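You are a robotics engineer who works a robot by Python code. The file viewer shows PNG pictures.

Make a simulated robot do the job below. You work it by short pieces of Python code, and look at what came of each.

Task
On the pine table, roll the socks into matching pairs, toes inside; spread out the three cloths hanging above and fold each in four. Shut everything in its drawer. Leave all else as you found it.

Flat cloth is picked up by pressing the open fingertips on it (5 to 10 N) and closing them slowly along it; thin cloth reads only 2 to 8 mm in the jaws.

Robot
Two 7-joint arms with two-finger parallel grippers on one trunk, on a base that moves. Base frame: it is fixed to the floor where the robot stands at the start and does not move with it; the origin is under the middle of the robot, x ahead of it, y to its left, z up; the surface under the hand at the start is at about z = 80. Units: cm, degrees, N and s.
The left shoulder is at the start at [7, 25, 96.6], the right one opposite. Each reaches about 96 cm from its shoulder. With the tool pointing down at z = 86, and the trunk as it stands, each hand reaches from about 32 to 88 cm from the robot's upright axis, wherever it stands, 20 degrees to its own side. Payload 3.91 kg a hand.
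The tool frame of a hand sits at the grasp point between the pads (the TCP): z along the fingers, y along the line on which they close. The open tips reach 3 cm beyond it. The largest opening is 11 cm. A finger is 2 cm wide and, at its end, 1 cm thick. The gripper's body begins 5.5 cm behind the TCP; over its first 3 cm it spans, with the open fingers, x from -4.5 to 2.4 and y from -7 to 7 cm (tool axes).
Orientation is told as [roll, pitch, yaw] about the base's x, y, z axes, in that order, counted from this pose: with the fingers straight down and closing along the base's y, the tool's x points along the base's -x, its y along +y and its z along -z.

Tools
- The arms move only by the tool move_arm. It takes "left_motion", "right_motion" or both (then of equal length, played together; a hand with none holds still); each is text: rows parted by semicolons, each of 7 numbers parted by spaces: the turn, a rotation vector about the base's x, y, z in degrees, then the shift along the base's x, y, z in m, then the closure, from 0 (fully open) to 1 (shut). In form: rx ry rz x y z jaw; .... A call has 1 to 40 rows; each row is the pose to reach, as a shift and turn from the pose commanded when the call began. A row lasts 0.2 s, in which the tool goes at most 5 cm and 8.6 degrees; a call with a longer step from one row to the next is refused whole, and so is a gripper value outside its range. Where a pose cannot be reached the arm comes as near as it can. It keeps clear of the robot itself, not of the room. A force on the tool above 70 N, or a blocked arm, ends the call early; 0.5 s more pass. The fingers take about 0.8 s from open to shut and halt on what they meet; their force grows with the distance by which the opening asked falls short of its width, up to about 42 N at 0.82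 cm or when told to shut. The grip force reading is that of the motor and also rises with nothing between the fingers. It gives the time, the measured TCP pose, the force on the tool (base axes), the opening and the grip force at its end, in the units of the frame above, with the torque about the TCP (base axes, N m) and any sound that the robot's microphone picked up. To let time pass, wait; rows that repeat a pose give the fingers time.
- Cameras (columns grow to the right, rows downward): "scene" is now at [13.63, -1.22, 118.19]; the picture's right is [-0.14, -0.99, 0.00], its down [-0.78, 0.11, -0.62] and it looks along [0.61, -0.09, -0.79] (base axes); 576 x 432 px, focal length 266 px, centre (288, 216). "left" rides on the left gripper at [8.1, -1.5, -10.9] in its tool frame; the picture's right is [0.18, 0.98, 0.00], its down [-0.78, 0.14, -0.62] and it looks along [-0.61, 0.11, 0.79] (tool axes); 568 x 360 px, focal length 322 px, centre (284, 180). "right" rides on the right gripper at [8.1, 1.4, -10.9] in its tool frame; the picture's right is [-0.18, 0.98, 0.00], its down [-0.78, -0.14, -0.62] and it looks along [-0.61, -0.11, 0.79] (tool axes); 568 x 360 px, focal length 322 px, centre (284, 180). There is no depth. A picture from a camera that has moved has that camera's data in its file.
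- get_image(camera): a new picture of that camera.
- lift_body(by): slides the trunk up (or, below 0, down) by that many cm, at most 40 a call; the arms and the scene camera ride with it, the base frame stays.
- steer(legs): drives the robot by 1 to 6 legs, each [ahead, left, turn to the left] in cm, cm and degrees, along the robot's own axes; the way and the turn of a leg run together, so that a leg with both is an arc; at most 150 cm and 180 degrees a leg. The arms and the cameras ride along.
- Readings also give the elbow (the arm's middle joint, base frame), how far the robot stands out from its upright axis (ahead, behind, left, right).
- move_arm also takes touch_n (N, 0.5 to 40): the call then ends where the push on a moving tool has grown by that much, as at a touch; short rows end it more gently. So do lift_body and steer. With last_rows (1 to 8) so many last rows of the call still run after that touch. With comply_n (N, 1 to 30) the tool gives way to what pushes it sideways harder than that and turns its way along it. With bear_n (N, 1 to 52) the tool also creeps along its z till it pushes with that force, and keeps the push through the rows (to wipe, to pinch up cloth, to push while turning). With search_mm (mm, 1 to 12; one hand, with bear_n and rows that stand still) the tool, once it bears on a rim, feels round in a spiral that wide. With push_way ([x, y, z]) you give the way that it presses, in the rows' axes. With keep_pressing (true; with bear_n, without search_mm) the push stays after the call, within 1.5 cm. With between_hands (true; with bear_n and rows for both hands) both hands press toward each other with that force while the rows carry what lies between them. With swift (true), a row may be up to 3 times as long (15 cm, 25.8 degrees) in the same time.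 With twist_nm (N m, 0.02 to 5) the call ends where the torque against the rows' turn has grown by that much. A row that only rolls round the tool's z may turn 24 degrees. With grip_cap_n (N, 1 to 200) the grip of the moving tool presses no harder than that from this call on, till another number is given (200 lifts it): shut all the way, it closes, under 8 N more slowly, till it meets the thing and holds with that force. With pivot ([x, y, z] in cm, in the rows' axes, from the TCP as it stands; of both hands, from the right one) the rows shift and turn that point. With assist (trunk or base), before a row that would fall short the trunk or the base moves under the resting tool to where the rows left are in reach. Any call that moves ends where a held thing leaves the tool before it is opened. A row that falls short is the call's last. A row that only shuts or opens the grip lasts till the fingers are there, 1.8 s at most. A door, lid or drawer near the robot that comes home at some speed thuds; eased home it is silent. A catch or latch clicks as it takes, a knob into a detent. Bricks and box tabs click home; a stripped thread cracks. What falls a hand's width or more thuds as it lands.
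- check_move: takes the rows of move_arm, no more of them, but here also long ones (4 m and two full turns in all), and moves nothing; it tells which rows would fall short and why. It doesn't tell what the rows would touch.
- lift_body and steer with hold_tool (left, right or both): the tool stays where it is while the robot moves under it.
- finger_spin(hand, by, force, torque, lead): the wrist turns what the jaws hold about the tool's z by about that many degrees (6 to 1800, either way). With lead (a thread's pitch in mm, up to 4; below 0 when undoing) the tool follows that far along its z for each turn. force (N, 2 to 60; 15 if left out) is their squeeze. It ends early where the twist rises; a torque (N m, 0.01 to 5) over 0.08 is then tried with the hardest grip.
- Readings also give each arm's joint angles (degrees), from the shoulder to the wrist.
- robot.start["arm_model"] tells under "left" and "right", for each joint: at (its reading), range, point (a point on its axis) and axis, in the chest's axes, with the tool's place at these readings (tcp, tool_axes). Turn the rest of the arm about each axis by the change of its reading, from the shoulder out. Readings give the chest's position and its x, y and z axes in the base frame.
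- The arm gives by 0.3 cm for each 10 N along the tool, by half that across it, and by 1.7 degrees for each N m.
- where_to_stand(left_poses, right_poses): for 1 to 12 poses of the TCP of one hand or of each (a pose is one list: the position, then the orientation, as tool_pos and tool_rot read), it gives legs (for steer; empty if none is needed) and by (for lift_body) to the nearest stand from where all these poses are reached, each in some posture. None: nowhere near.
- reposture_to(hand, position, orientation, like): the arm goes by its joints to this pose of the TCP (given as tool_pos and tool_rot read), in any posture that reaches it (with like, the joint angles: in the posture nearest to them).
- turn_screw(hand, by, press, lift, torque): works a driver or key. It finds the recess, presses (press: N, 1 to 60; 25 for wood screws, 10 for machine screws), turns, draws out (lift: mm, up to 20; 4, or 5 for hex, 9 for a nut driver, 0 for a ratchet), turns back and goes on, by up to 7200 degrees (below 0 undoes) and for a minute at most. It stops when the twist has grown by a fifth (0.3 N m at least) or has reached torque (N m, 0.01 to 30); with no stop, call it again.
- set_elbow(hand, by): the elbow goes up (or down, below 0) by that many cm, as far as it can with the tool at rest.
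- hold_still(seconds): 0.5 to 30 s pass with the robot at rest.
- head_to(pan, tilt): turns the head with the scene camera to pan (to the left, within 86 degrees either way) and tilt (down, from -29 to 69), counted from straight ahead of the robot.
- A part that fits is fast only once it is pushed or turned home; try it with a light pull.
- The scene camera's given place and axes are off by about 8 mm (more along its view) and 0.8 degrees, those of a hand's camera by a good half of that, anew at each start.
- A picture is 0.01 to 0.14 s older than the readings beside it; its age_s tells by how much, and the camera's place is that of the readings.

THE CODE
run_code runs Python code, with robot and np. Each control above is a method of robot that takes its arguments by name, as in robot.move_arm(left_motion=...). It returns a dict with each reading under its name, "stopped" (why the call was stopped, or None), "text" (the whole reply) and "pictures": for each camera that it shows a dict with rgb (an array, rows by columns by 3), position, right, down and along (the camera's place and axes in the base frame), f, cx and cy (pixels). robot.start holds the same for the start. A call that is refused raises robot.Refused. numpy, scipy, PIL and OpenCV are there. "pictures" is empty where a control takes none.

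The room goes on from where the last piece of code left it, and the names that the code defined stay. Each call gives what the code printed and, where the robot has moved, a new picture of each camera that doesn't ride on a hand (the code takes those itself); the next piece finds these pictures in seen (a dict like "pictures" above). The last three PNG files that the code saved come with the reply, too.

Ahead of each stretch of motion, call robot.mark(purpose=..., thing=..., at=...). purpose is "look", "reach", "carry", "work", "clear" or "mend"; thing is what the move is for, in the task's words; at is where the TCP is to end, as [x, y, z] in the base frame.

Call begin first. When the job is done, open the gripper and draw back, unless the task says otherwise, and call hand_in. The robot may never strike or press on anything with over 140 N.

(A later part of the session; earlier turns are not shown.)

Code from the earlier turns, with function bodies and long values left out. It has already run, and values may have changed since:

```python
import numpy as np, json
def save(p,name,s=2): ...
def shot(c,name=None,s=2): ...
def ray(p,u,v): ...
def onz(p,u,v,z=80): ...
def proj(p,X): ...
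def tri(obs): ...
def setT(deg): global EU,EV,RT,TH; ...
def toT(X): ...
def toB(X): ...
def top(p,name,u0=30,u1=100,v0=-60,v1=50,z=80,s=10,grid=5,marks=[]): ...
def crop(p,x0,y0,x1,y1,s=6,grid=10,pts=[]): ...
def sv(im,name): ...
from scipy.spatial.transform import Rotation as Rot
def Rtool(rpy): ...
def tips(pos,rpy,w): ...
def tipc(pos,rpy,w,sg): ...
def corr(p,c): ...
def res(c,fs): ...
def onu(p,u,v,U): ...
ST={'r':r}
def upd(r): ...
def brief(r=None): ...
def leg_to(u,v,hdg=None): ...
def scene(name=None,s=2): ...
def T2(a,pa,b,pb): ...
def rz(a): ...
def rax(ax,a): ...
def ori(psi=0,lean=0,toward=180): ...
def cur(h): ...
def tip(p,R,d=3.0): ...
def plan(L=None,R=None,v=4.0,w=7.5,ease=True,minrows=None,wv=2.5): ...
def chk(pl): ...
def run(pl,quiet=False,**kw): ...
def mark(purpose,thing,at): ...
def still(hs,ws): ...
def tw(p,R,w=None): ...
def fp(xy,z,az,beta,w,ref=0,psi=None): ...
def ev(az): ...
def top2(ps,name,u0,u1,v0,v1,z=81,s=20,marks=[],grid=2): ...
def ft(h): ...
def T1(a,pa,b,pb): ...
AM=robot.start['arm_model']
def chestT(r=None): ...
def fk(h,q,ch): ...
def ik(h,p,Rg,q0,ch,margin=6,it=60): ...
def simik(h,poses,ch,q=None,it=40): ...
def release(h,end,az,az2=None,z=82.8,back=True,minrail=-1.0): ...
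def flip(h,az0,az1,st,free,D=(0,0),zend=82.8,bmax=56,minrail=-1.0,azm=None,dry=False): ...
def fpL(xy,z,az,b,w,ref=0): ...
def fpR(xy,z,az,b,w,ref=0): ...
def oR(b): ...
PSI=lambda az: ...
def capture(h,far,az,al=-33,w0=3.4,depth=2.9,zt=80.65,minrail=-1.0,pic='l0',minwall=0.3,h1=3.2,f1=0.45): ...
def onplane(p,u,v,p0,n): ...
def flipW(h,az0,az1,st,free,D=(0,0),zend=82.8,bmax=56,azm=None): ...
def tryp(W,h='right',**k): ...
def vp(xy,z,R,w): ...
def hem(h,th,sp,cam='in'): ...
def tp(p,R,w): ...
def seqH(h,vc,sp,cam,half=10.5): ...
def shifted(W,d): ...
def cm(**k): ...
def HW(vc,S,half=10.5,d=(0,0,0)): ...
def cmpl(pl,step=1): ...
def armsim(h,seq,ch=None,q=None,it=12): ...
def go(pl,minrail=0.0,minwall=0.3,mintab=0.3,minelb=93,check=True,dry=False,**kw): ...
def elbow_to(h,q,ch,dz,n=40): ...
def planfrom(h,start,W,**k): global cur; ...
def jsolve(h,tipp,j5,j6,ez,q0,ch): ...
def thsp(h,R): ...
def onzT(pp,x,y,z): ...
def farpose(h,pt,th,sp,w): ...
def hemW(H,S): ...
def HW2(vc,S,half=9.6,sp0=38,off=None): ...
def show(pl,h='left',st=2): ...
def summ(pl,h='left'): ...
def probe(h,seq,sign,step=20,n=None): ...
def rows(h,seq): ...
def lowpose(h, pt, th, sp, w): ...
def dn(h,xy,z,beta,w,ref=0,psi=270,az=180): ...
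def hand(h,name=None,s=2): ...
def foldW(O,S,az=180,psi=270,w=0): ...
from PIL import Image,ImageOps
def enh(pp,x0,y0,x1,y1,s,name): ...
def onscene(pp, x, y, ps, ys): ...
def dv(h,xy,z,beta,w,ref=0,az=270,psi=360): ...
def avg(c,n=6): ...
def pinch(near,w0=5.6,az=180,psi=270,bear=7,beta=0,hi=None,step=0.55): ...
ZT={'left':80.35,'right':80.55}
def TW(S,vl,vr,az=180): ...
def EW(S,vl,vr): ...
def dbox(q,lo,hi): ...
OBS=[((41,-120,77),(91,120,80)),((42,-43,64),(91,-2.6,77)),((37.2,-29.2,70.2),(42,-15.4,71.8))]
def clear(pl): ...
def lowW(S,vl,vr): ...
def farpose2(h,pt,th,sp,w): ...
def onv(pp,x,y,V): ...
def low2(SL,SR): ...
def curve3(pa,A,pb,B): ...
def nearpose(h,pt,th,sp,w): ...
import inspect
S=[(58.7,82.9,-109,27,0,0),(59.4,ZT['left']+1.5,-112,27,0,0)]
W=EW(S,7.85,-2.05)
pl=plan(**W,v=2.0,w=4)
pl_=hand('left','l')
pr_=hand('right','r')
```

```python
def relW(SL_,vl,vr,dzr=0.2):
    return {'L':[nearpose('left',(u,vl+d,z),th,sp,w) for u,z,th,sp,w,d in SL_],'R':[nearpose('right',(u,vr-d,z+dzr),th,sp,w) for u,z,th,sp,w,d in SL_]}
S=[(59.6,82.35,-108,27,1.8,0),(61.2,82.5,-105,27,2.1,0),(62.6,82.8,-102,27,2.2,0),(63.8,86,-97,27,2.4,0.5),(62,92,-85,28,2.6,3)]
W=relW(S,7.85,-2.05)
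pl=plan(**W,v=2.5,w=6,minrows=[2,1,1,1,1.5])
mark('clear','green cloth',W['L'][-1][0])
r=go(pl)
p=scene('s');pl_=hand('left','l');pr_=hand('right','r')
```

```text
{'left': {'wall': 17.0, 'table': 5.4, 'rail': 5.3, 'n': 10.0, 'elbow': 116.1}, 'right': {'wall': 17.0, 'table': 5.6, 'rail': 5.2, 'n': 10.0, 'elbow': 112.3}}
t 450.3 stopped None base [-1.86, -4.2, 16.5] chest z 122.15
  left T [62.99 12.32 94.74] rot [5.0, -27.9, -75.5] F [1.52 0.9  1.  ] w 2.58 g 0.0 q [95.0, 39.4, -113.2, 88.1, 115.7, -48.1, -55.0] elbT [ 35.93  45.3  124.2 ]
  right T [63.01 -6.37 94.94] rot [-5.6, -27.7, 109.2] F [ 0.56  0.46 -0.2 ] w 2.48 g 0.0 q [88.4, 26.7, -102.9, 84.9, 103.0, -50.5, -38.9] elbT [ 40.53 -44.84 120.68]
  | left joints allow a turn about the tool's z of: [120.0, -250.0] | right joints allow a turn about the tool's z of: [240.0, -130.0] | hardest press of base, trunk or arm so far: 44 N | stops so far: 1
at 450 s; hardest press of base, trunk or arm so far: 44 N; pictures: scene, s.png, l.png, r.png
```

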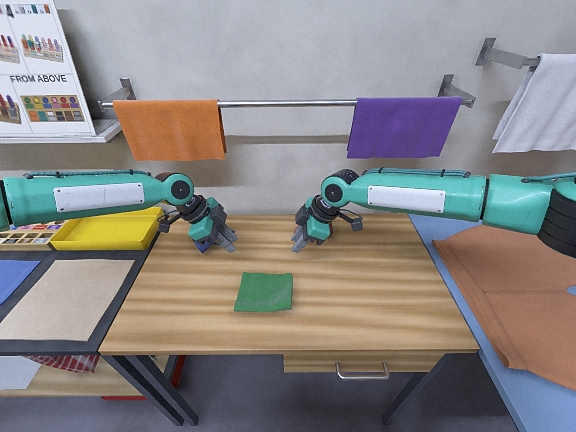

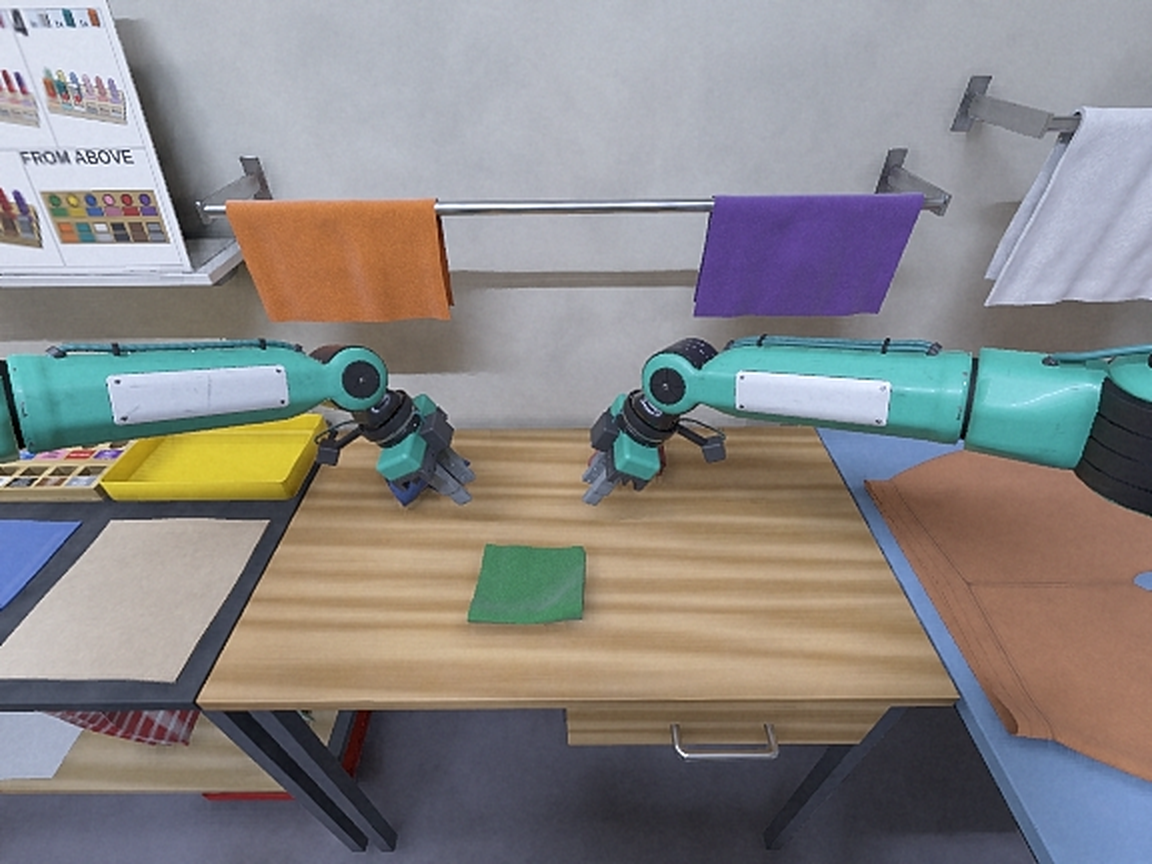

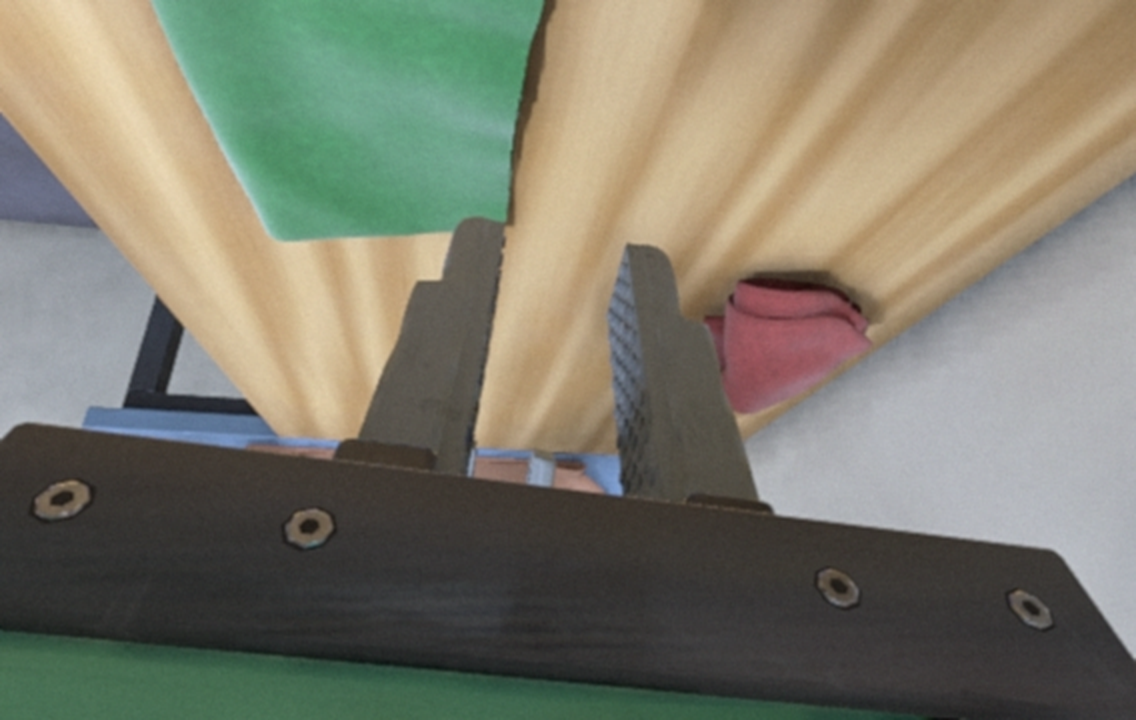

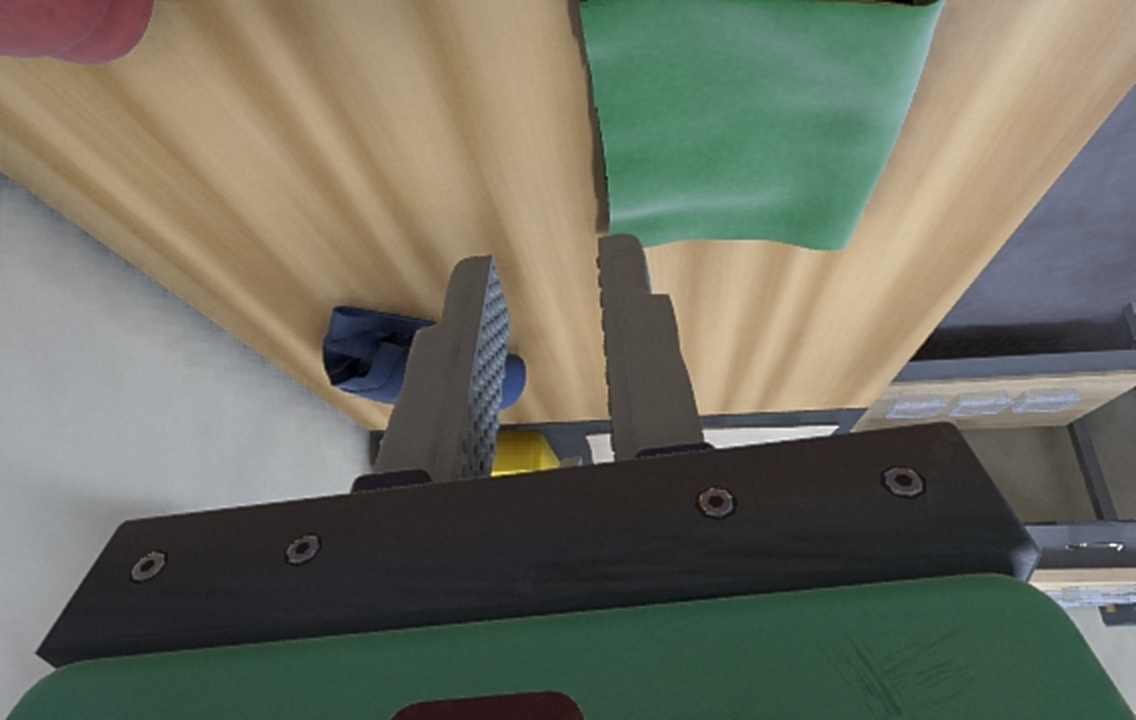

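```python
print(OBS)
crop(p,'c',0,60,180,280,5) if False else None
im=Image.fromarray(p['rgb']).crop((0,50,250,290)).resize((1250,1200),Image.BICUBIC);im.save('c.png')
```

```text
[((41, -120, 77), (91, 120, 80)), ((42, -43, 64), (91, -2.6, 77)), ((37.2, -29.2, 70.2), (42, -15.4, 71.8))]
at 450 s; hardest press of base, trunk or arm so far: 44 N; pictures: c.png
```

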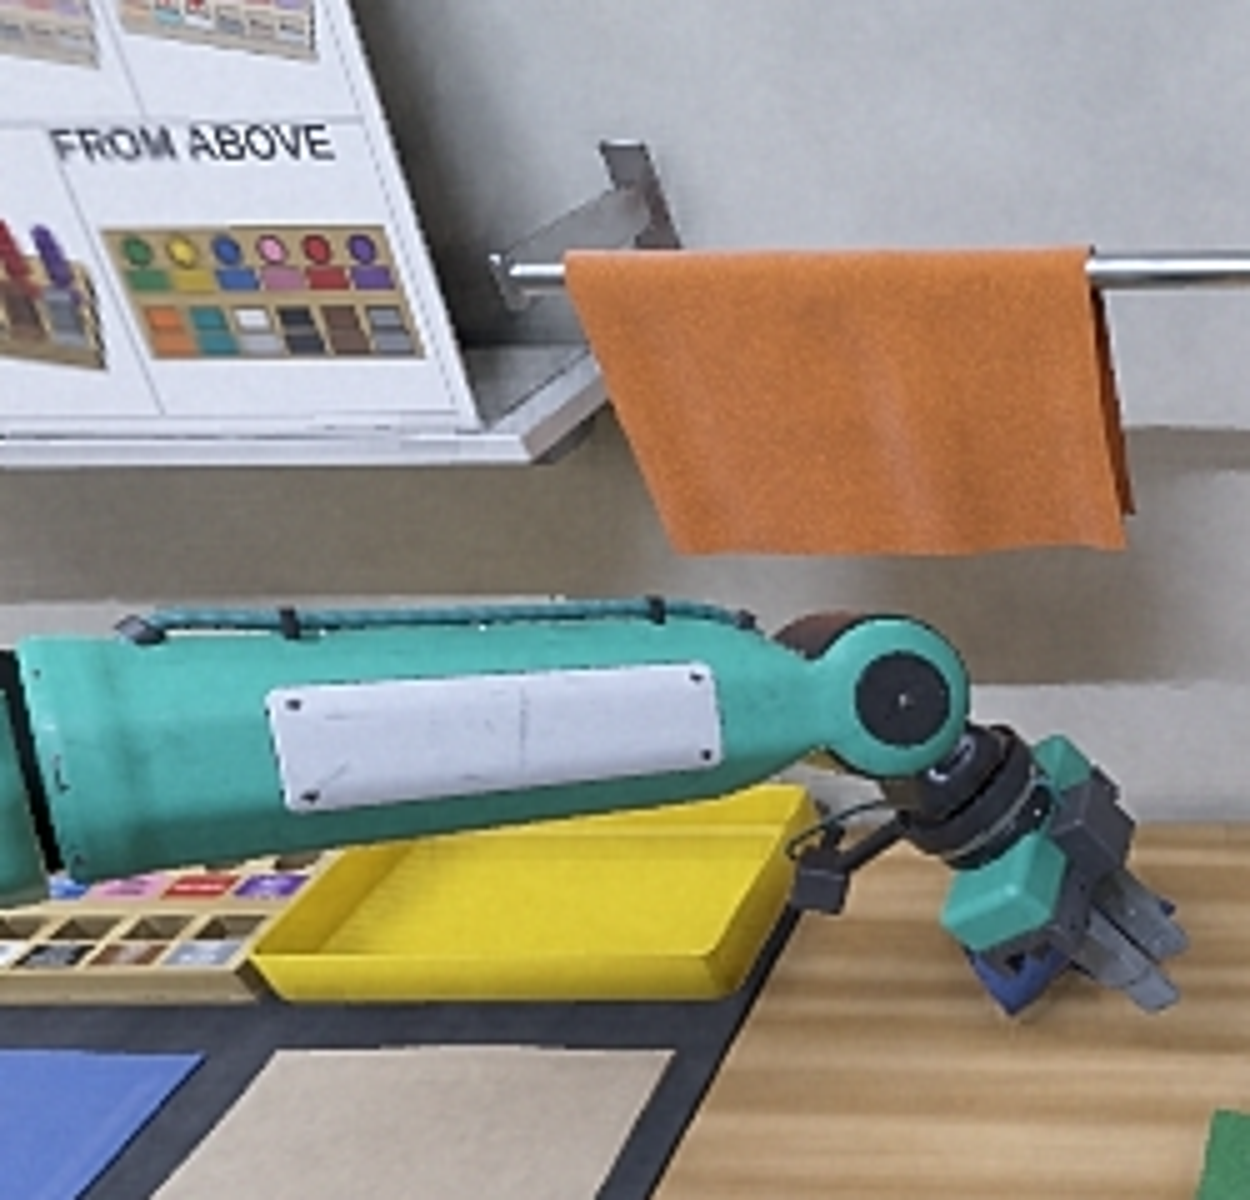

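```python
c2=lambda x,y:(x/5,50+y/5)
b=onu(p,*c2(590,345),90.7);print('shelf back right top',b)
print('front top',onv(p,*(2*np.array(c2(523,440))),b[1]),'front bottom',onv(p,*(2*np.array(c2(530,462))),b[1]))
print('tray front bottom',onzT(p,*(2*np.array(c2(725,998))),80),' top at that u',onu(p,*c2(712,955),72))
print('orange hem',onu(p,*c2(678,553),77.5),onu(p,*c2(1127,547),77.5),'back',onu(p,*c2(1135,514),79.5))
print('orange top',onu(p,*c2(565,253),78.5),onu(p,*c2(1090,247),78.5))
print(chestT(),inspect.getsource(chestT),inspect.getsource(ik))
print(AM['left']['range'],AM['right']['range'])
```

```text
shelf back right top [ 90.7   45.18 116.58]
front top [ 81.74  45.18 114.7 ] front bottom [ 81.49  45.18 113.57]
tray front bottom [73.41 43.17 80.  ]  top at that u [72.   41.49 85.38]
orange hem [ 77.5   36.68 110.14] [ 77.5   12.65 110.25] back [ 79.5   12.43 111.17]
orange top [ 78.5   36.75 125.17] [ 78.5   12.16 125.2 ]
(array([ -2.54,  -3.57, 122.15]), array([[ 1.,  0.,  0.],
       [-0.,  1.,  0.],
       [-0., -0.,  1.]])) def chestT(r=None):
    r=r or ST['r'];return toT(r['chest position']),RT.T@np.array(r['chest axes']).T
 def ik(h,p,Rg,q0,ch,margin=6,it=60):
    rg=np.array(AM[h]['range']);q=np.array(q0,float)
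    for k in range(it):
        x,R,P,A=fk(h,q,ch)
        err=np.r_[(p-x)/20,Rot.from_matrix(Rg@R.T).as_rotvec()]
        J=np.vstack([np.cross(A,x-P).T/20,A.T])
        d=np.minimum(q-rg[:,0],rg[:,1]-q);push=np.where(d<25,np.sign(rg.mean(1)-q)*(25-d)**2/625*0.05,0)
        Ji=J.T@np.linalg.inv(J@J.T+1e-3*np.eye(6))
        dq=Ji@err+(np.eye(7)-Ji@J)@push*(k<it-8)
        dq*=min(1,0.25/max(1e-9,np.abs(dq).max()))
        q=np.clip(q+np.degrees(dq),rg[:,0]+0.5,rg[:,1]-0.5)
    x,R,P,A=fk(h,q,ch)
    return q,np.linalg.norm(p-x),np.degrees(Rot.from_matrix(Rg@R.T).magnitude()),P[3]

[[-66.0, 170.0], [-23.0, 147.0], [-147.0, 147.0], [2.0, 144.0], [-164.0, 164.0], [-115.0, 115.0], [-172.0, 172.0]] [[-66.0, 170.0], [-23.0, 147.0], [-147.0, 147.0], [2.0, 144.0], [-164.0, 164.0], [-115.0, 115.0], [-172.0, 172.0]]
at 450 s; hardest press of base, trunk or arm so far: 44 N; pictures: none, as the robot has not moved
```

```python
OBS+= [((81,44.8,110),(91,120,160)),((71.5,41.3,80),(91,70,85.6))]
def densify(W,p0,R0,n=4):
    out=[];pp,RR=p0,R0
    for p_,R_,w_ in W:
        rv=Rot.from_matrix(R_@RR.T).as_rotvec();m=max(n,int(np.degrees(np.linalg.norm(rv))/7))
        for f in np.arange(1,m+1)/m: out.append((pp+(p_-pp)*f,Rot.from_rotvec(rv*f).as_matrix()@RR,w_))
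        pp,RR=p_,R_
    return out
def simseq(h,W,base,chz,verbose=True):
    ch0=chestT();d=np.array([base[0]+3,base[1]+3.8,chz-ch0[0][2]]);ch=(ch0[0]+d,ch0[1])
    p0,R0=cur(h);p0=p0+d;q=np.array(ST['r'][h+'_joint angles'],float);res=[]
    for w_ in W:
        seq=densify([w_],p0,R0);o=armsim(h,seq,ch=ch,q=q,it=10);q=o[-1][0];p0,R0=w_[0],w_[1]
        res.append((q,max(x[1] for x in o),max(x[2] for x in o),o[-1][3],clear({h:seq})[h]))
        if verbose: print('  ',np.round(tip(w_[0],w_[1]),1),np.round(q),'el',np.round(o[-1][3]),'err %.1f %.1f'%res[-1][1:3],{k:float(v) for k,v in res[-1][4].items() if k!='n'})
    return res
Sall=[(62,95,-50,30,3,0),(65,99,-5,34,3,0),(71,103,32,37,3,0),(75.6,106.5,50,38,3,0.8),(77.5,112.8,55,37,3,0),(73,113.5,55,37,0,0),(66,114,38,33,0,0),(60,115.5,15,31,0,0),(53.5,116,-15,31,0,0),(60,114,-32,31,0,0),(70,110.5,-40,31,0,0),(58,95,-45,31,0,0),(45.9,82,-55,31,0,0)]
W=EW(Sall,34.2,15.1)
for chz in (122,110):
    print('chest',chz)
    for h in('left','right'):
        print(h);simseq(h,W[h[0].upper()],(-3,24),chz)
```

```text
chest 122
left
   [58.7 37.2 99. ] [  95.   44. -116.  110.   45.  -28.   -5.] el [ 34.  76. 124.] err 0.0 0.0 {'wall': 21.9, 'table': 14.7, 'rail': 10.0}
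   [60.  37.6 99.4] [ 58.  48. -83. 109. -34. -28.  14.] el [ 28.  78. 107.] err 0.0 0.0 {'wall': 27.6, 'table': 12.5, 'rail': 14.6}
   [ 66.9  37.8 100.5] [  49.   37.  -71.   86. -115.  -35.   63.] el [ 29.  72. 101.] err 0.0 0.0 {'wall': 20.3, 'table': 8.1, 'rail': 12.3}
   [ 72.6  38.7 102.9] [  57.   30.  -76.   66. -130.  -53.   72.] el [ 34.  68. 103.] err 0.0 0.0 {'wall': 12.9, 'table': 4.9, 'rail': 7.1}
   [ 74.8  37.8 108.9] [  62.   28.  -75.   63. -131.  -53.   73.] el [ 36.  66. 105.] err 0.0 0.0 {'wall': 10.3, 'table': 4.0, 'rail': 2.2}
   [ 70.3  37.8 109.6] [  58.   33.  -72.   76. -128.  -49.   66.] el [ 34.  70. 104.] err 0.0 0.0 {'wall': 11.5, 'table': 4.9, 'rail': 2.0}
   [ 62.   37.5 110.9] [  44.   40.  -57.  103. -102.  -27.   42.] el [ 27.  74. 100.] err 0.0 0.0 {'wall': 17.3, 'table': 10.0, 'rail': 5.8}
   [ 55.   37.3 114.2] [ 50.  49. -63. 124. -32. -34.  -6.] el [ 26.  78. 105.] err 0.0 0.0 {'wall': 27.2, 'table': 18.7, 'rail': 14.0}
   [ 48.5  37.3 117.3] [ 71.  55. -71. 138.  19. -53. -15.] el [ 27.  81. 115.] err 0.0 0.0 {'wall': 37.1, 'table': 27.1, 'rail': 23.2}
   [ 55.6  37.3 116.7] [ 80.  51. -74. 123.  46. -50. -24.] el [ 30.  79. 118.] err 0.0 0.0 {'wall': 31.9, 'table': 22.8, 'rail': 17.9}
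   [ 66.1  37.3 113.8] [ 82.  44. -78. 102.  62. -45. -39.] el [ 34.  75. 118.] err 0.0 0.0 {'wall': 20.6, 'table': 11.9, 'rail': 6.6}
   [54.4 37.3 98.6] [ 64.  50. -82. 118.  38. -43. -21.] el [ 29.  79. 111.] err 0.0 0.0 {'wall': 23.4, 'table': 14.3, 'rail': 9.4}
   [43.  37.3 86.2] [ 48.  53. -85. 124.  23. -42. -12.] el [ 23.  80. 105.] err 0.0 0.0 {'wall': 34.4, 'table': 4.9, 'rail': 22.4}
right
   [58.7 12.1 99. ] [  89.   44. -108.  110.   47.  -32.  -11.] el [ 34. -27. 121.] err 0.0 0.0 {'wall': 21.9, 'table': 15.2, 'rail': 10.0}
   [60.  11.7 99.4] [ 54.  47. -78. 109. -31. -27.   9.] el [ 28. -29. 106.] err 0.0 0.0 {'wall': 27.6, 'table': 12.5, 'rail': 14.6}
   [ 66.9  11.5 100.5] [  46.   36.  -66.   85. -120.  -32.   64.] el [ 29. -23.  99.] err 0.0 0.0 {'wall': 20.3, 'table': 8.2, 'rail': 12.3}
   [ 72.6  10.6 102.9] [  55.   29.  -72.   65. -134.  -52.   73.] el [ 34. -18. 102.] err 0.0 0.0 {'wall': 12.9, 'table': 7.7, 'rail': 7.1}
   [ 74.8  11.5 108.9] [  60.   27.  -71.   63. -134.  -52.   74.] el [ 36. -17. 104.] err 0.0 0.0 {'wall': 10.3, 'table': 9.0, 'rail': 2.2}
   [ 70.3  11.5 109.6] [  56.   32.  -68.   76. -132.  -47.   67.] el [ 33. -20. 103.] err 0.0 0.0 {'wall': 11.5, 'table': 13.1, 'rail': 2.0}
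   [ 62.   11.8 110.9] [  39.   36.  -51.  102. -107.  -22.   43.] el [ 26. -23.  97.] err 0.0 0.0 {'wall': 17.3, 'table': 14.4, 'rail': 5.8}
   [ 55.   12.  114.2] [ 48.  47. -60. 124. -30. -34. -10.] el [ 26. -29. 104.] err 0.0 0.0 {'wall': 27.2, 'table': 19.0, 'rail': 14.0}
   [ 48.5  12.  117.3] [ 68.  53. -68. 138.  20. -55. -17.] el [ 28. -32. 113.] err 0.0 0.0 {'wall': 37.1, 'table': 27.1, 'rail': 23.2}
   [ 55.6  12.  116.7] [ 76.  50. -71. 123.  46. -53. -25.] el [ 31. -30. 116.] err 0.0 0.0 {'wall': 31.9, 'table': 30.9, 'rail': 17.9}
   [ 66.1  12.  113.8] [ 79.  42. -74. 102.  61. -47. -40.] el [ 35. -26. 117.] err 0.0 0.0 {'wall': 20.6, 'table': 29.0, 'rail': 6.6}
   [54.4 12.  98.6] [ 61.  49. -78. 118.  38. -45. -23.] el [ 29. -30. 109.] err 0.0 0.0 {'wall': 23.4, 'table': 14.3, 'rail': 9.4}
   [43.  12.  86.2] [ 45.  51. -82. 124.  24. -44. -14.] el [ 23. -31. 103.] err 0.0 0.0 {'wall': 34.4, 'table': 4.9, 'rail': 22.4}
chest 110
left
   [58.7 37.2 99. ] [ 113.   44. -119.  113.   67.  -30.  -15.] el [ 32.  76. 121.] err 0.0 0.0 {'wall': 21.9, 'table': 5.7, 'rail': 14.0}
   [60.  37.6 99.4] [ 81.  51. -94. 117. -14. -32.  10.] el [ 30.  79. 106.] err 0.0 0.0 {'wall': 27.6, 'table': 12.5, 'rail': 14.6}
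   [ 66.9  37.8 100.5] [ 57.  41. -68.  96. -97. -25.  51.] el [31. 74. 94.] err 0.0 0.0 {'wall': 20.3, 'table': 8.1, 'rail': 12.3}
   [ 72.6  38.7 102.9] [  66.   35.  -76.   77. -121.  -43.   69.] el [35. 71. 97.] err 0.0 0.0 {'wall': 12.9, 'table': 4.9, 'rail': 7.1}
   [ 74.8  37.8 108.9] [  71.   32.  -75.   73. -122.  -43.   70.] el [37. 69. 99.] err 0.0 0.0 {'wall': 10.3, 'table': 4.0, 'rail': 2.2}
   [ 70.3  37.8 109.6] [  68.   37.  -72.   84. -118.  -39.   63.] el [35. 72. 98.] err 0.0 0.0 {'wall': 11.5, 'table': 4.9, 'rail': 2.0}
   [ 62.   37.5 110.9] [ 54.  42. -54. 109. -70. -21.  17.] el [30. 75. 93.] err 0.0 0.0 {'wall': 17.3, 'table': 10.0, 'rail': 5.8}
   [ 55.   37.3 114.2] [ 76.  53. -73. 127. -11. -41.  -8.] el [ 29.  80. 104.] err 0.0 0.0 {'wall': 27.2, 'table': 18.7, 'rail': 14.0}
   [ 48.5  37.3 117.3] [ 98.  56. -77. 135.  41. -54. -15.] el [ 28.  81. 114.] err 0.0 0.0 {'wall': 37.1, 'table': 27.1, 'rail': 23.2}
   [ 55.6  37.3 116.7] [101.  51. -80. 119.  65. -52. -26.] el [ 30.  79. 116.] err 0.0 0.0 {'wall': 31.9, 'table': 22.8, 'rail': 17.9}
   [ 66.1  37.3 113.8] [ 98.  43. -83.  99.  77. -49. -41.] el [ 34.  75. 115.] err 0.0 0.0 {'wall': 20.6, 'table': 11.9, 'rail': 6.6}
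   [54.4 37.3 98.6] [ 86.  52. -88. 122.  54. -46. -20.] el [ 30.  80. 108.] err 0.0 0.0 {'wall': 23.4, 'table': 14.3, 'rail': 9.4}
   [43.  37.3 86.2] [ 71.  56. -94. 134.  37. -48.  -6.] el [ 27.  81. 102.] err 0.0 0.0 {'wall': 34.4, 'table': 4.9, 'rail': 22.4}
right
   [58.7 12.1 99. ] [ 102.   46. -106.  113.   66.  -38.  -20.] el [ 33. -28. 116.] err 0.0 0.0 {'wall': 21.9, 'table': 7.8, 'rail': 14.0}
   [60.  11.7 99.4] [ 75.  50. -87. 117. -10. -32.   2.] el [ 30. -30. 103.] err 0.0 0.0 {'wall': 27.6, 'table': 12.5, 'rail': 14.6}
   [ 66.9  11.5 100.5] [  48.   37.  -55.   96. -107.  -17.   54.] el [ 29. -23.  89.] err 0.0 0.0 {'wall': 20.3, 'table': 8.2, 'rail': 12.3}
   [ 72.6  10.6 102.9] [  62.   34.  -69.   77. -127.  -39.   71.] el [ 35. -21.  95.] err 0.0 0.0 {'wall': 12.9, 'table': 7.7, 'rail': 7.1}
   [ 74.8  11.5 108.9] [  68.   30.  -69.   72. -129.  -40.   73.] el [ 37. -19.  97.] err 0.0 0.0 {'wall': 10.3, 'table': 9.0, 'rail': 2.2}
   [ 70.3  11.5 109.6] [  63.   35.  -65.   84. -125.  -35.   66.] el [ 35. -22.  96.] err 0.0 0.0 {'wall': 11.5, 'table': 13.1, 'rail': 2.0}
   [ 62.   11.8 110.9] [ 50.  38. -48. 109. -66. -16.  10.] el [ 30. -24.  90.] err 0.0 0.0 {'wall': 17.3, 'table': 14.4, 'rail': 5.8}
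   [ 55.   12.  114.2] [ 74.  51. -70. 127. -10. -41. -11.] el [ 30. -31. 103.] err 0.0 0.0 {'wall': 27.2, 'table': 19.0, 'rail': 14.0}
   [ 48.5  12.  117.3] [ 94.  54. -73. 135.  41. -57. -16.] el [ 29. -32. 113.] err 0.0 0.0 {'wall': 37.1, 'table': 27.1, 'rail': 23.2}
   [ 55.6  12.  116.7] [ 98.  49. -76. 119.  63. -55. -27.] el [ 31. -30. 114.] err 0.0 0.0 {'wall': 31.9, 'table': 30.9, 'rail': 17.9}
   [ 66.1  12.  113.8] [ 95.  41. -79.  99.  75. -51. -41.] el [ 35. -26. 113.] err 0.0 0.0 {'wall': 20.6, 'table': 29.0, 'rail': 6.6}
   [54.4 12.  98.6] [ 83.  51. -84. 122.  54. -49. -21.] el [ 31. -30. 107.] err 0.0 0.0 {'wall': 23.4, 'table': 14.3, 'rail': 9.4}
   [43.  12.  86.2] [ 68.  55. -90. 134.  37. -50.  -8.] el [ 27. -32. 101.] err 0.0 0.0 {'wall': 34.4, 'table': 4.9, 'rail': 22.4}
at 450 s; hardest press of base, trunk or arm so far: 44 N; pictures: none, as the robot has not moved
```

```python
mark('reach','orange cloth',(72.6,38.7,102.9))
upd(robot.steer(legs=[leg_to(-3,24.6)]));brief();print(chestT())
S=[(63,95.5,-50,31,3,0),(66,99,-5,34,3,0),(71.5,103,32,37,3,0.4),(75.6,106.5,50,38,3,0.8)]
W=lowW(S,34.2,15.1)
pl=plan(**W)
go(pl,dry=True);print(summ(pl,'left'));print(summ(pl,'right'))
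for h in('left','right'): print(np.round(tip(*pl[h][-1][:2]),1),np.round(pl[h][-1][0],1))
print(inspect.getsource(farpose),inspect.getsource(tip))
```

```text
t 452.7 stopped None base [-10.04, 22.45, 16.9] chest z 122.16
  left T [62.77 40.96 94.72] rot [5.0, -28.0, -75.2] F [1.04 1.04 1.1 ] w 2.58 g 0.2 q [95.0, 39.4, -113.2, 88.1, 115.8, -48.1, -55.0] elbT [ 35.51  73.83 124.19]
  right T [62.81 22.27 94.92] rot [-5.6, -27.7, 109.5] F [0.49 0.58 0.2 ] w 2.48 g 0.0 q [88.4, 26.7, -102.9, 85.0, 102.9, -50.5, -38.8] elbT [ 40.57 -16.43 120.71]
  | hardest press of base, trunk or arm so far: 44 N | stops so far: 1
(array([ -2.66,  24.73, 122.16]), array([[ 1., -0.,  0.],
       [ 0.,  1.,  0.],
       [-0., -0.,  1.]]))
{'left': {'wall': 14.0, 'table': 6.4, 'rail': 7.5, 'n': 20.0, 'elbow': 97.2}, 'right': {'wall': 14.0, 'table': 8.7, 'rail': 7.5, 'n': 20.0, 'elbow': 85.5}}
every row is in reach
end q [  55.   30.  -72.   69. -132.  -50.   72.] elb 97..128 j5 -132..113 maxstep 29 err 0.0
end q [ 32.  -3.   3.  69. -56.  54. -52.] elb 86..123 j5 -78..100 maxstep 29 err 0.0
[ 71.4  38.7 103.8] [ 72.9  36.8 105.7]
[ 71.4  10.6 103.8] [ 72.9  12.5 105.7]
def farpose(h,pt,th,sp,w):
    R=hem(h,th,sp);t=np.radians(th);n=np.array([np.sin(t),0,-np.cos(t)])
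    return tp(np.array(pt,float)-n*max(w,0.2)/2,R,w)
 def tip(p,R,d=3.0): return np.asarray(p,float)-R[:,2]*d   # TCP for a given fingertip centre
at 453 s; hardest press of base, trunk or arm so far: 44 N; pictures: scene
```

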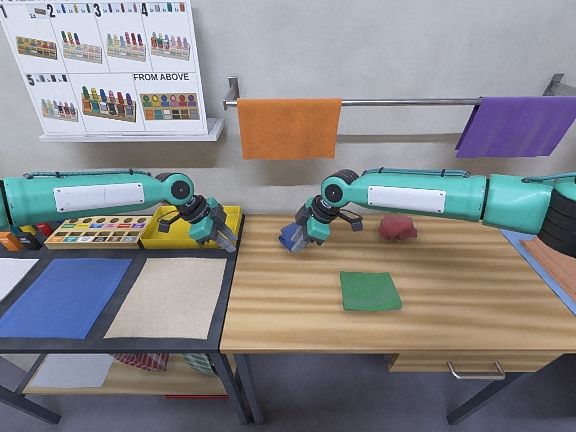

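```python
S=[(63.5,96,-50,22,3,2),(67,99.5,-5,16,3,1),(72,103.5,32,25,3,0.6),(75.6,106.5,50,37,3,0.8)]
W=lowW(S,34.2,15.1)
pl=plan(**W)
go(pl,dry=True);print(summ(pl,'left'));print(summ(pl,'right'));show(pl,'right',2)
```

```text
{'left': {'wall': 14.1, 'table': 6.3, 'rail': 7.8, 'n': 20.0, 'elbow': 111.7}, 'right': {'wall': 14.1, 'table': 8.2, 'rail': 7.8, 'n': 20.0, 'elbow': 108.7}}
every row is in reach
end q [  77.   29. -113.   69.  -97.  -69.   61.] elb 112..130 j5 -97..112 maxstep 19 err 0.0
end q [  72.   32. -103.   70. -104.  -65.   62.] elb 109..125 j5 -104..99 maxstep 15 err 0.0
   0 [62.4 19.2 98.1] [  89.   29. -104.   88.   99.  -48.  -38.] [ 40. -18. 121.] 0.0 0.0
   2 [ 61.7  13.7 100. ] [  94.   38. -109.   99.   81.  -40.  -28.] [ 37. -23. 124.] 0.0 0.0
   4 [ 61.2  10.9 101.1] [  95.   43. -111.  107.   55.  -38.  -13.] [ 35. -26. 124.] 0.0 0.0
   6 [ 60.8  11.2 101.5] [  89.   45. -106.  112.   27.  -43.    1.] [ 34. -27. 121.] 0.0 0.0
   8 [ 60.8  11.9 101.6] [  81.   44. -102.  113.    2.  -50.    9.] [ 34. -27. 117.] 0.0 0.0
   10 [ 61.3  12.4 101.5] [ 74.  43. -99. 112. -19. -55.  14.] [ 34. -26. 113.] 0.0 0.0
   12 [ 62.4  12.3 101.5] [ 69.  42. -98. 107. -42. -55.  22.] [ 33. -25. 111.] 0.0 0.0
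   14 [ 64.6  12.1 101.6] [ 66.  40. -97.  98. -64. -54.  34.] [ 33. -24. 109.] 0.0 0.0
   16 [ 67.2  11.8 102.1] [ 67.  36. -99.  86. -84. -58.  46.] [ 35. -22. 109.] 0.0 0.0
   18 [ 70.5  10.9 103.4] [  71.   33. -102.   73. -101.  -63.   59.] [ 37. -20. 110.] 0.0 0.0
at 453 s; hardest press of base, trunk or arm so far: 44 N; pictures: scene
```

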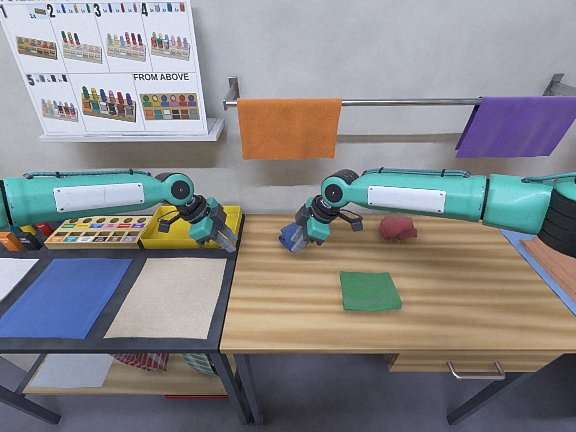

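```python
mark('reach','orange cloth',W['L'][-1][0])
r=go(pl)
p=scene('s');pl_=hand('left','l');pr_=hand('right','r')
```

```text
{'left': {'wall': 14.1, 'table': 6.3, 'rail': 7.8, 'n': 20.0, 'elbow': 111.7}, 'right': {'wall': 14.1, 'table': 8.2, 'rail': 7.8, 'n': 20.0, 'elbow': 108.7}}
t 457.8 stopped None base [-10.04, 22.44, 16.9] chest z 122.2
  left T [ 73.06  36.72 105.56] rot [133.4, 27.5, -99.5] F [0.15 4.34 1.4 ] w 2.88 g 0.0 q [76.6, 30.0, -111.9, 69.8, -98.2, -68.8, 61.1] elbT [ 37.99  68.16 113.31]
  right T [ 73.02  12.34 105.55] rot [-133.2, 27.5, 132.8] F [ 0.38 -0.11  0.5 ] w 3.08 g 0.0 q [71.6, 32.3, -102.5, 70.6, -104.8, -63.9, 61.6] elbT [ 36.94 -19.95 110.81]
  | left joints allow a turn about the tool's z of: [230.0, -110.0] | right joints allow a turn about the tool's z of: [110.0, -240.0] | hardest press of base, trunk or arm so far: 44 N | stops so far: 1
at 458 s; hardest press of base, trunk or arm so far: 44 N; pictures: scene, s.png, l.png, r.png
```

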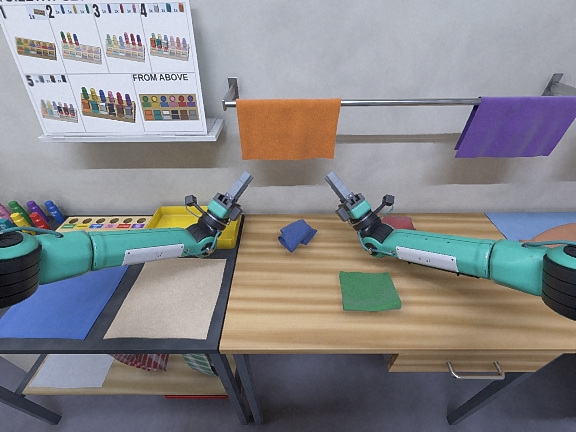

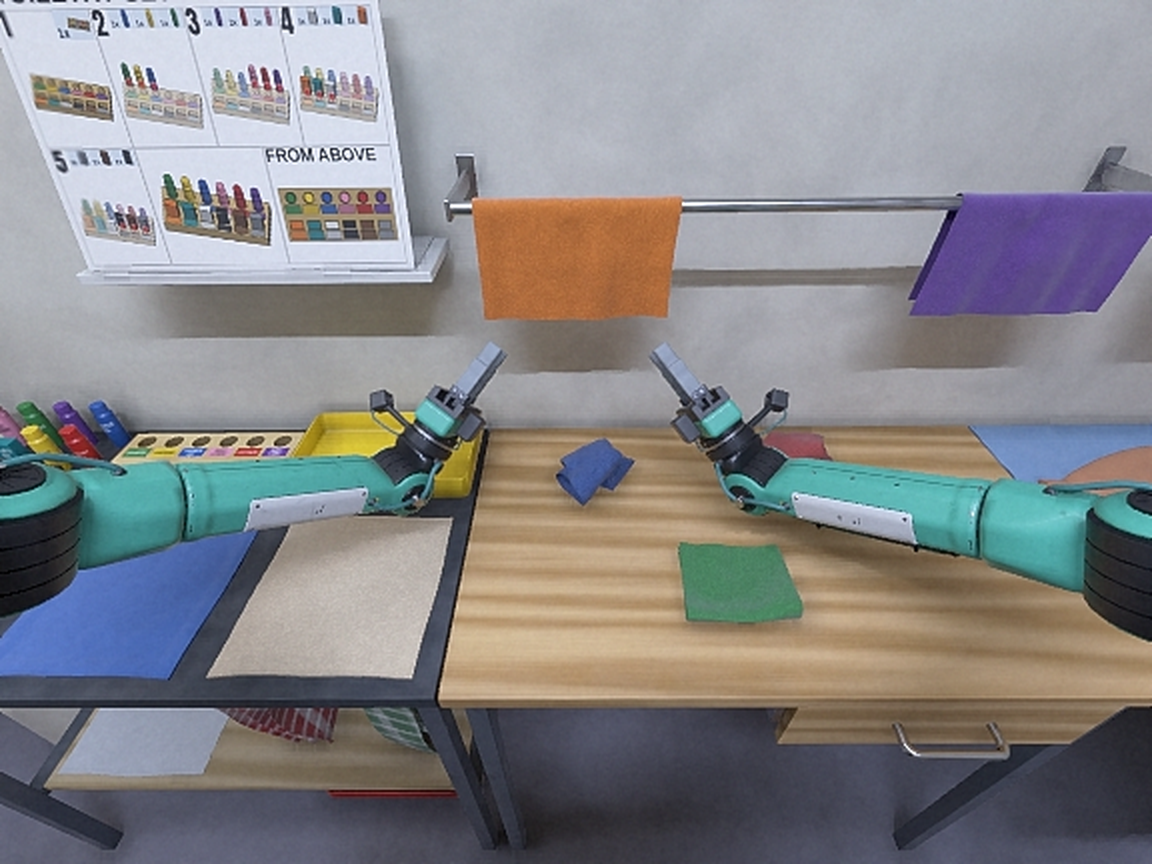

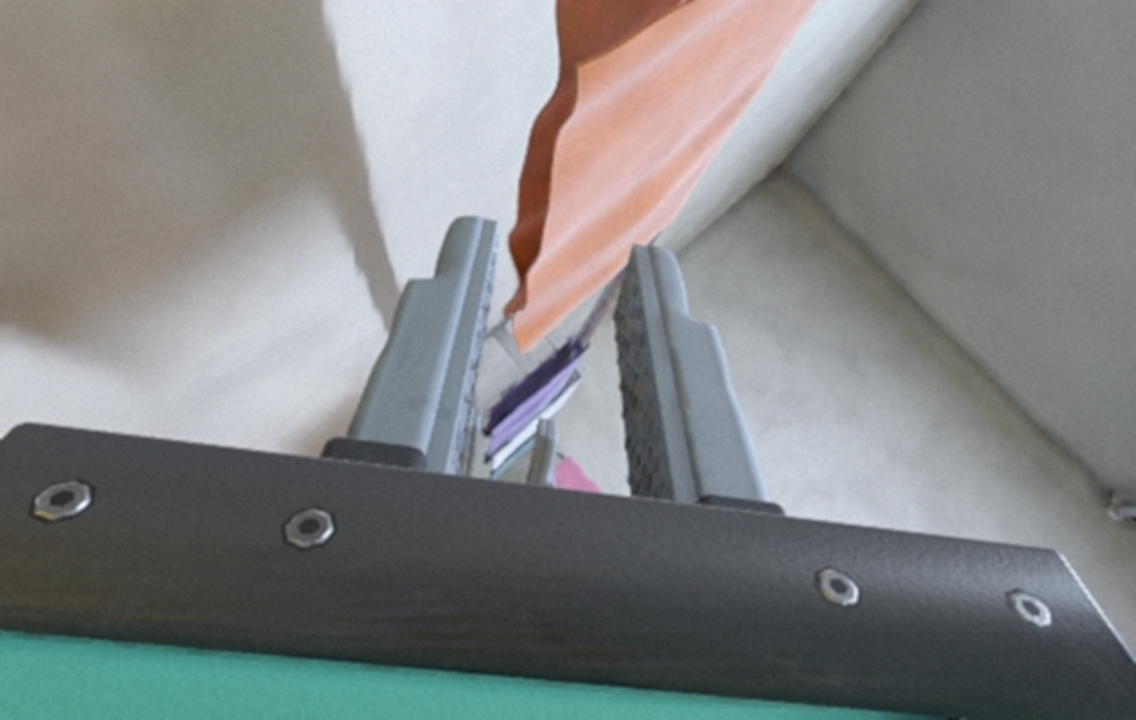

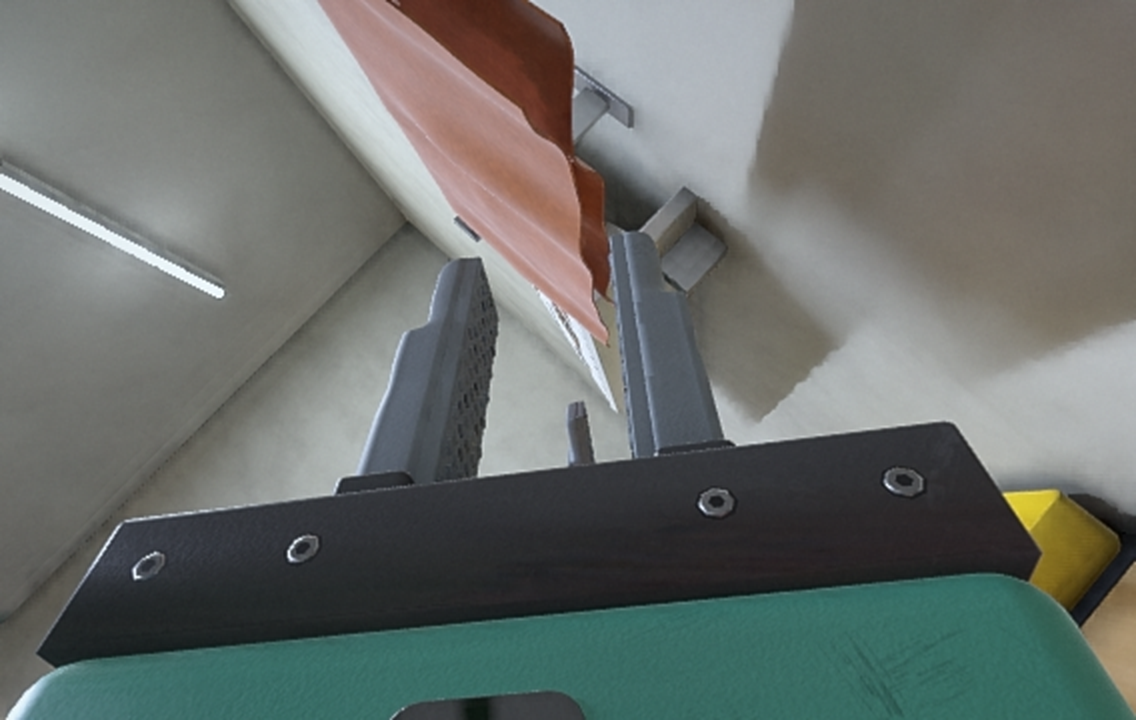

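```python
a=crop(pl_,230,0,330,190,s=6);b=crop(pr_,230,0,330,190,s=6)
sv(np.hstack([a,b]),'c')
sv(crop(p,225,130,355,175,s=9),'c2')
```

```text
at 458 s; hardest press of base, trunk or arm so far: 44 N; pictures: c.png, c2.png
```

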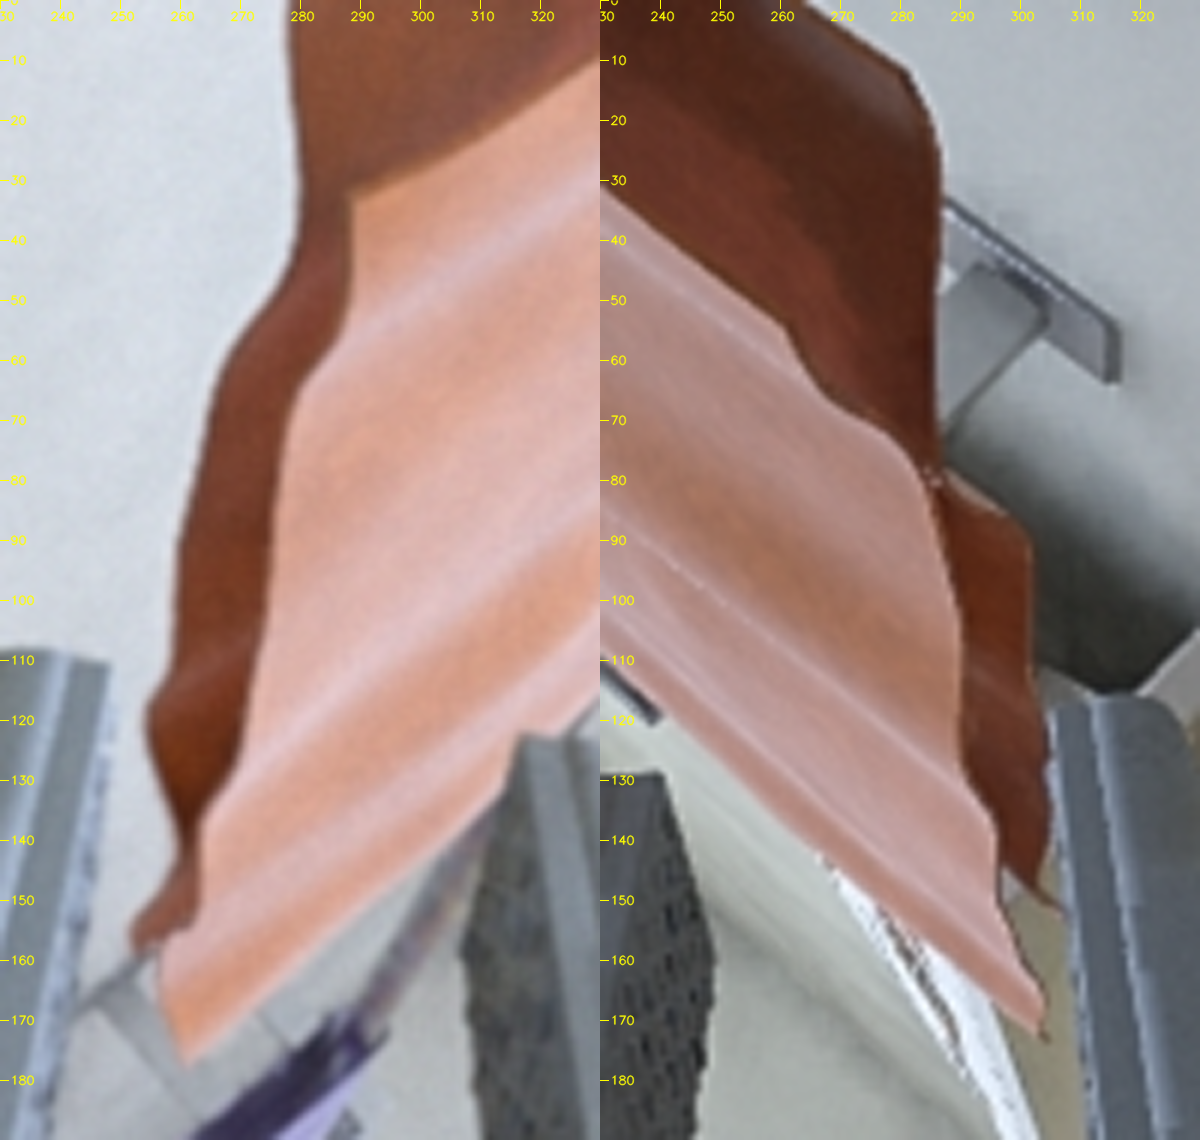

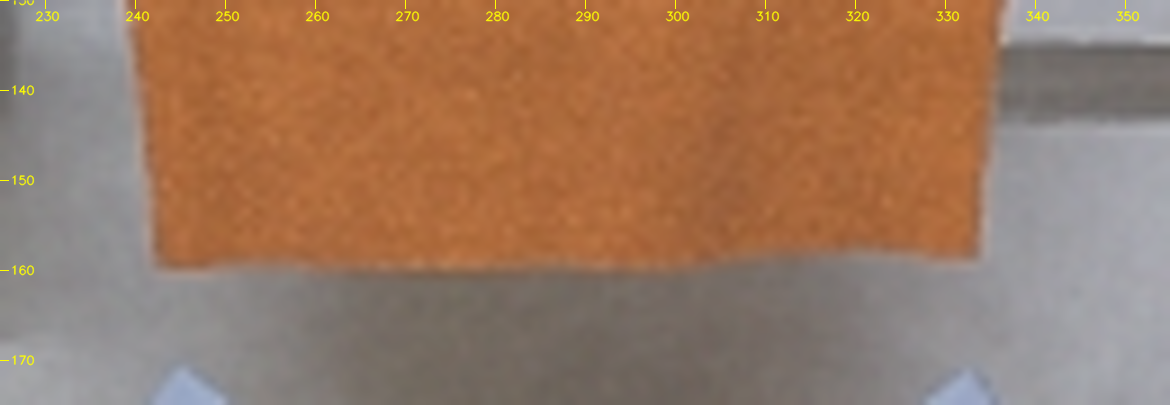

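```python
print('L corner',T1(pl_,(288.7,33.3),pr_,(304.3,173.5)),T1(pl_,(288.7,33.3),p,(242,159.8)))
print('R corner',T1(pr_,(260.5,54.5),pl_,(261,177.7)),T1(pr_,(260.5,54.5),p,(333.6,158.8)))
def tr(pp,pts,z): return [tuple(onzT(pp,2*x,2*y,z)[:2].round(1).tolist()) for x,y in pts]
for z in (110.2,):
    print('L front',tr(pl_,[(288.7,33.3),(288.7,48),(287,57),(279.5,66),(277,78),(275,100),(271,125),(263.5,138),(263,152),(256.5,159),(261,177.7)],z))
    print('R front',tr(pr_,[(260.5,54.5),(264,62),(268,67),(278,72),(283,79),(290,100),(290,125),(296,138),(296.5,150),(304,167),(304.3,173.5)],z))
for z in (110.8,111.5):
    print(z,'L back',tr(pl_,[(278,0),(280,30),(278,45),(268,59),(260,90),(254,120),(260,142),(252,158)],z))
    print(z,'R back',tr(pr_,[(265,0),(281,12),(286.5,25),(286,70),(300,88),(302,110)],z))
print(toT(pl_['position']),toT(pr_['position']))
```

```text
L corner (array([ 77.95,  36.69, 110.5 ]), [array([-5.2, -1.4]), array([-2.1,  0.5])]) (array([ 77.51,  36.94, 110.24]), [array([-2. ,  4.4]), array([-0.5, -0.6])])
R corner (array([ 76.67,  12.35, 110.38]), [array([-5.7,  2. ]), array([-2.3, -0.7])]) (array([ 76.99,  12.47, 110.38]), [array([-0.5, -1. ]), array([-0.1,  0.2])])
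L front [(77.4, 37.4), (77.2, 36.5), (77.2, 35.8), (77.5, 34.7), (77.5, 33.5), (77.2, 31.3), (77.0, 27.7), (77.3, 24.4), (77.0, 21.4), (77.5, 18.0), (76.2, 13.8)]
R front [(76.9, 12.3), (77.0, 13.0), (77.1, 13.6), (77.6, 14.6), (77.9, 15.6), (78.1, 18.4), (77.6, 21.5), (77.9, 24.7), (77.7, 27.2), (78.2, 33.7), (78.0, 36.0)]
110.8 L back [(78.8, 37.7), (78.4, 36.2), (78.3, 35.1), (78.8, 33.2), (79.0, 29.3), (79.1, 24.1), (78.0, 21.0), (78.5, 14.6)]
110.8 R back [(78.3, 10.6), (79.0, 11.9), (79.2, 13.0), (78.7, 16.2), (79.6, 19.5), (79.5, 22.7)]
111.5 L back [(79.4, 36.8), (78.9, 35.1), (78.8, 33.9), (79.4, 32.0), (79.6, 27.8), (79.7, 22.1), (78.4, 18.8), (79.0, 11.9)]
111.5 R back [(78.8, 11.4), (79.6, 12.9), (79.8, 14.1), (79.2, 17.6), (80.2, 21.1), (80.1, 24.5)]
[ 71.76  49.73 101.75] [ 71.65  -0.73 101.68]
at 458 s; hardest press of base, trunk or arm so far: 44 N; pictures: none, as the robot has not moved
```

```python
SL=[(77.3,35.0,108.7,54,37,3),(78.15,34.7,110.7,55,37,3)]
SR=[(77.6,14.2,108.7,54,37,3),(78.6,14.5,110.7,55,37,3)]
W=low2(SL,SR);pl=plan(**W,v=2.0)
mark('reach','orange cloth',W['L'][-1][0])
r=go(pl)
pl_=hand('left','l');pr_=hand('right','r')
```

```text
{'left': {'wall': 10.9, 'table': 5.2, 'rail': 3.4, 'n': 4.0, 'elbow': 113.2}, 'right': {'wall': 10.5, 'table': 8.9, 'rail': 3.4, 'n': 4.0, 'elbow': 110.8}}
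t 459.7 stopped None base [-10.04, 22.44, 16.9] chest z 122.16
  left T [ 75.52  36.53 109.67] rot [138.7, 29.4, -96.6] F [0.43 4.57 1.8 ] w 2.88 g 0.1 q [79.5, 27.3, -111.7, 64.4, -98.8, -70.3, 63.0] elbT [ 39.25  66.41 114.79]
  right T [ 76.05  12.75 109.63] rot [-139.2, 29.5, 130.0] F [0.81 0.28 0.4 ] w 3.08 g 0.0 q [74.4, 28.4, -101.5, 63.0, -107.4, -66.2, 65.1] elbT [ 38.59 -17.54 112.09]
  | left joints allow a turn about the tool's z of: [240.0, -100.0] | right joints allow a turn about the tool's z of: [100.0, -260.0] | hardest press of base, trunk or arm so far: 44 N | stops so far: 1
at 460 s; hardest press of base, trunk or arm so far: 44 N; pictures: scene, l.png, r.png
```

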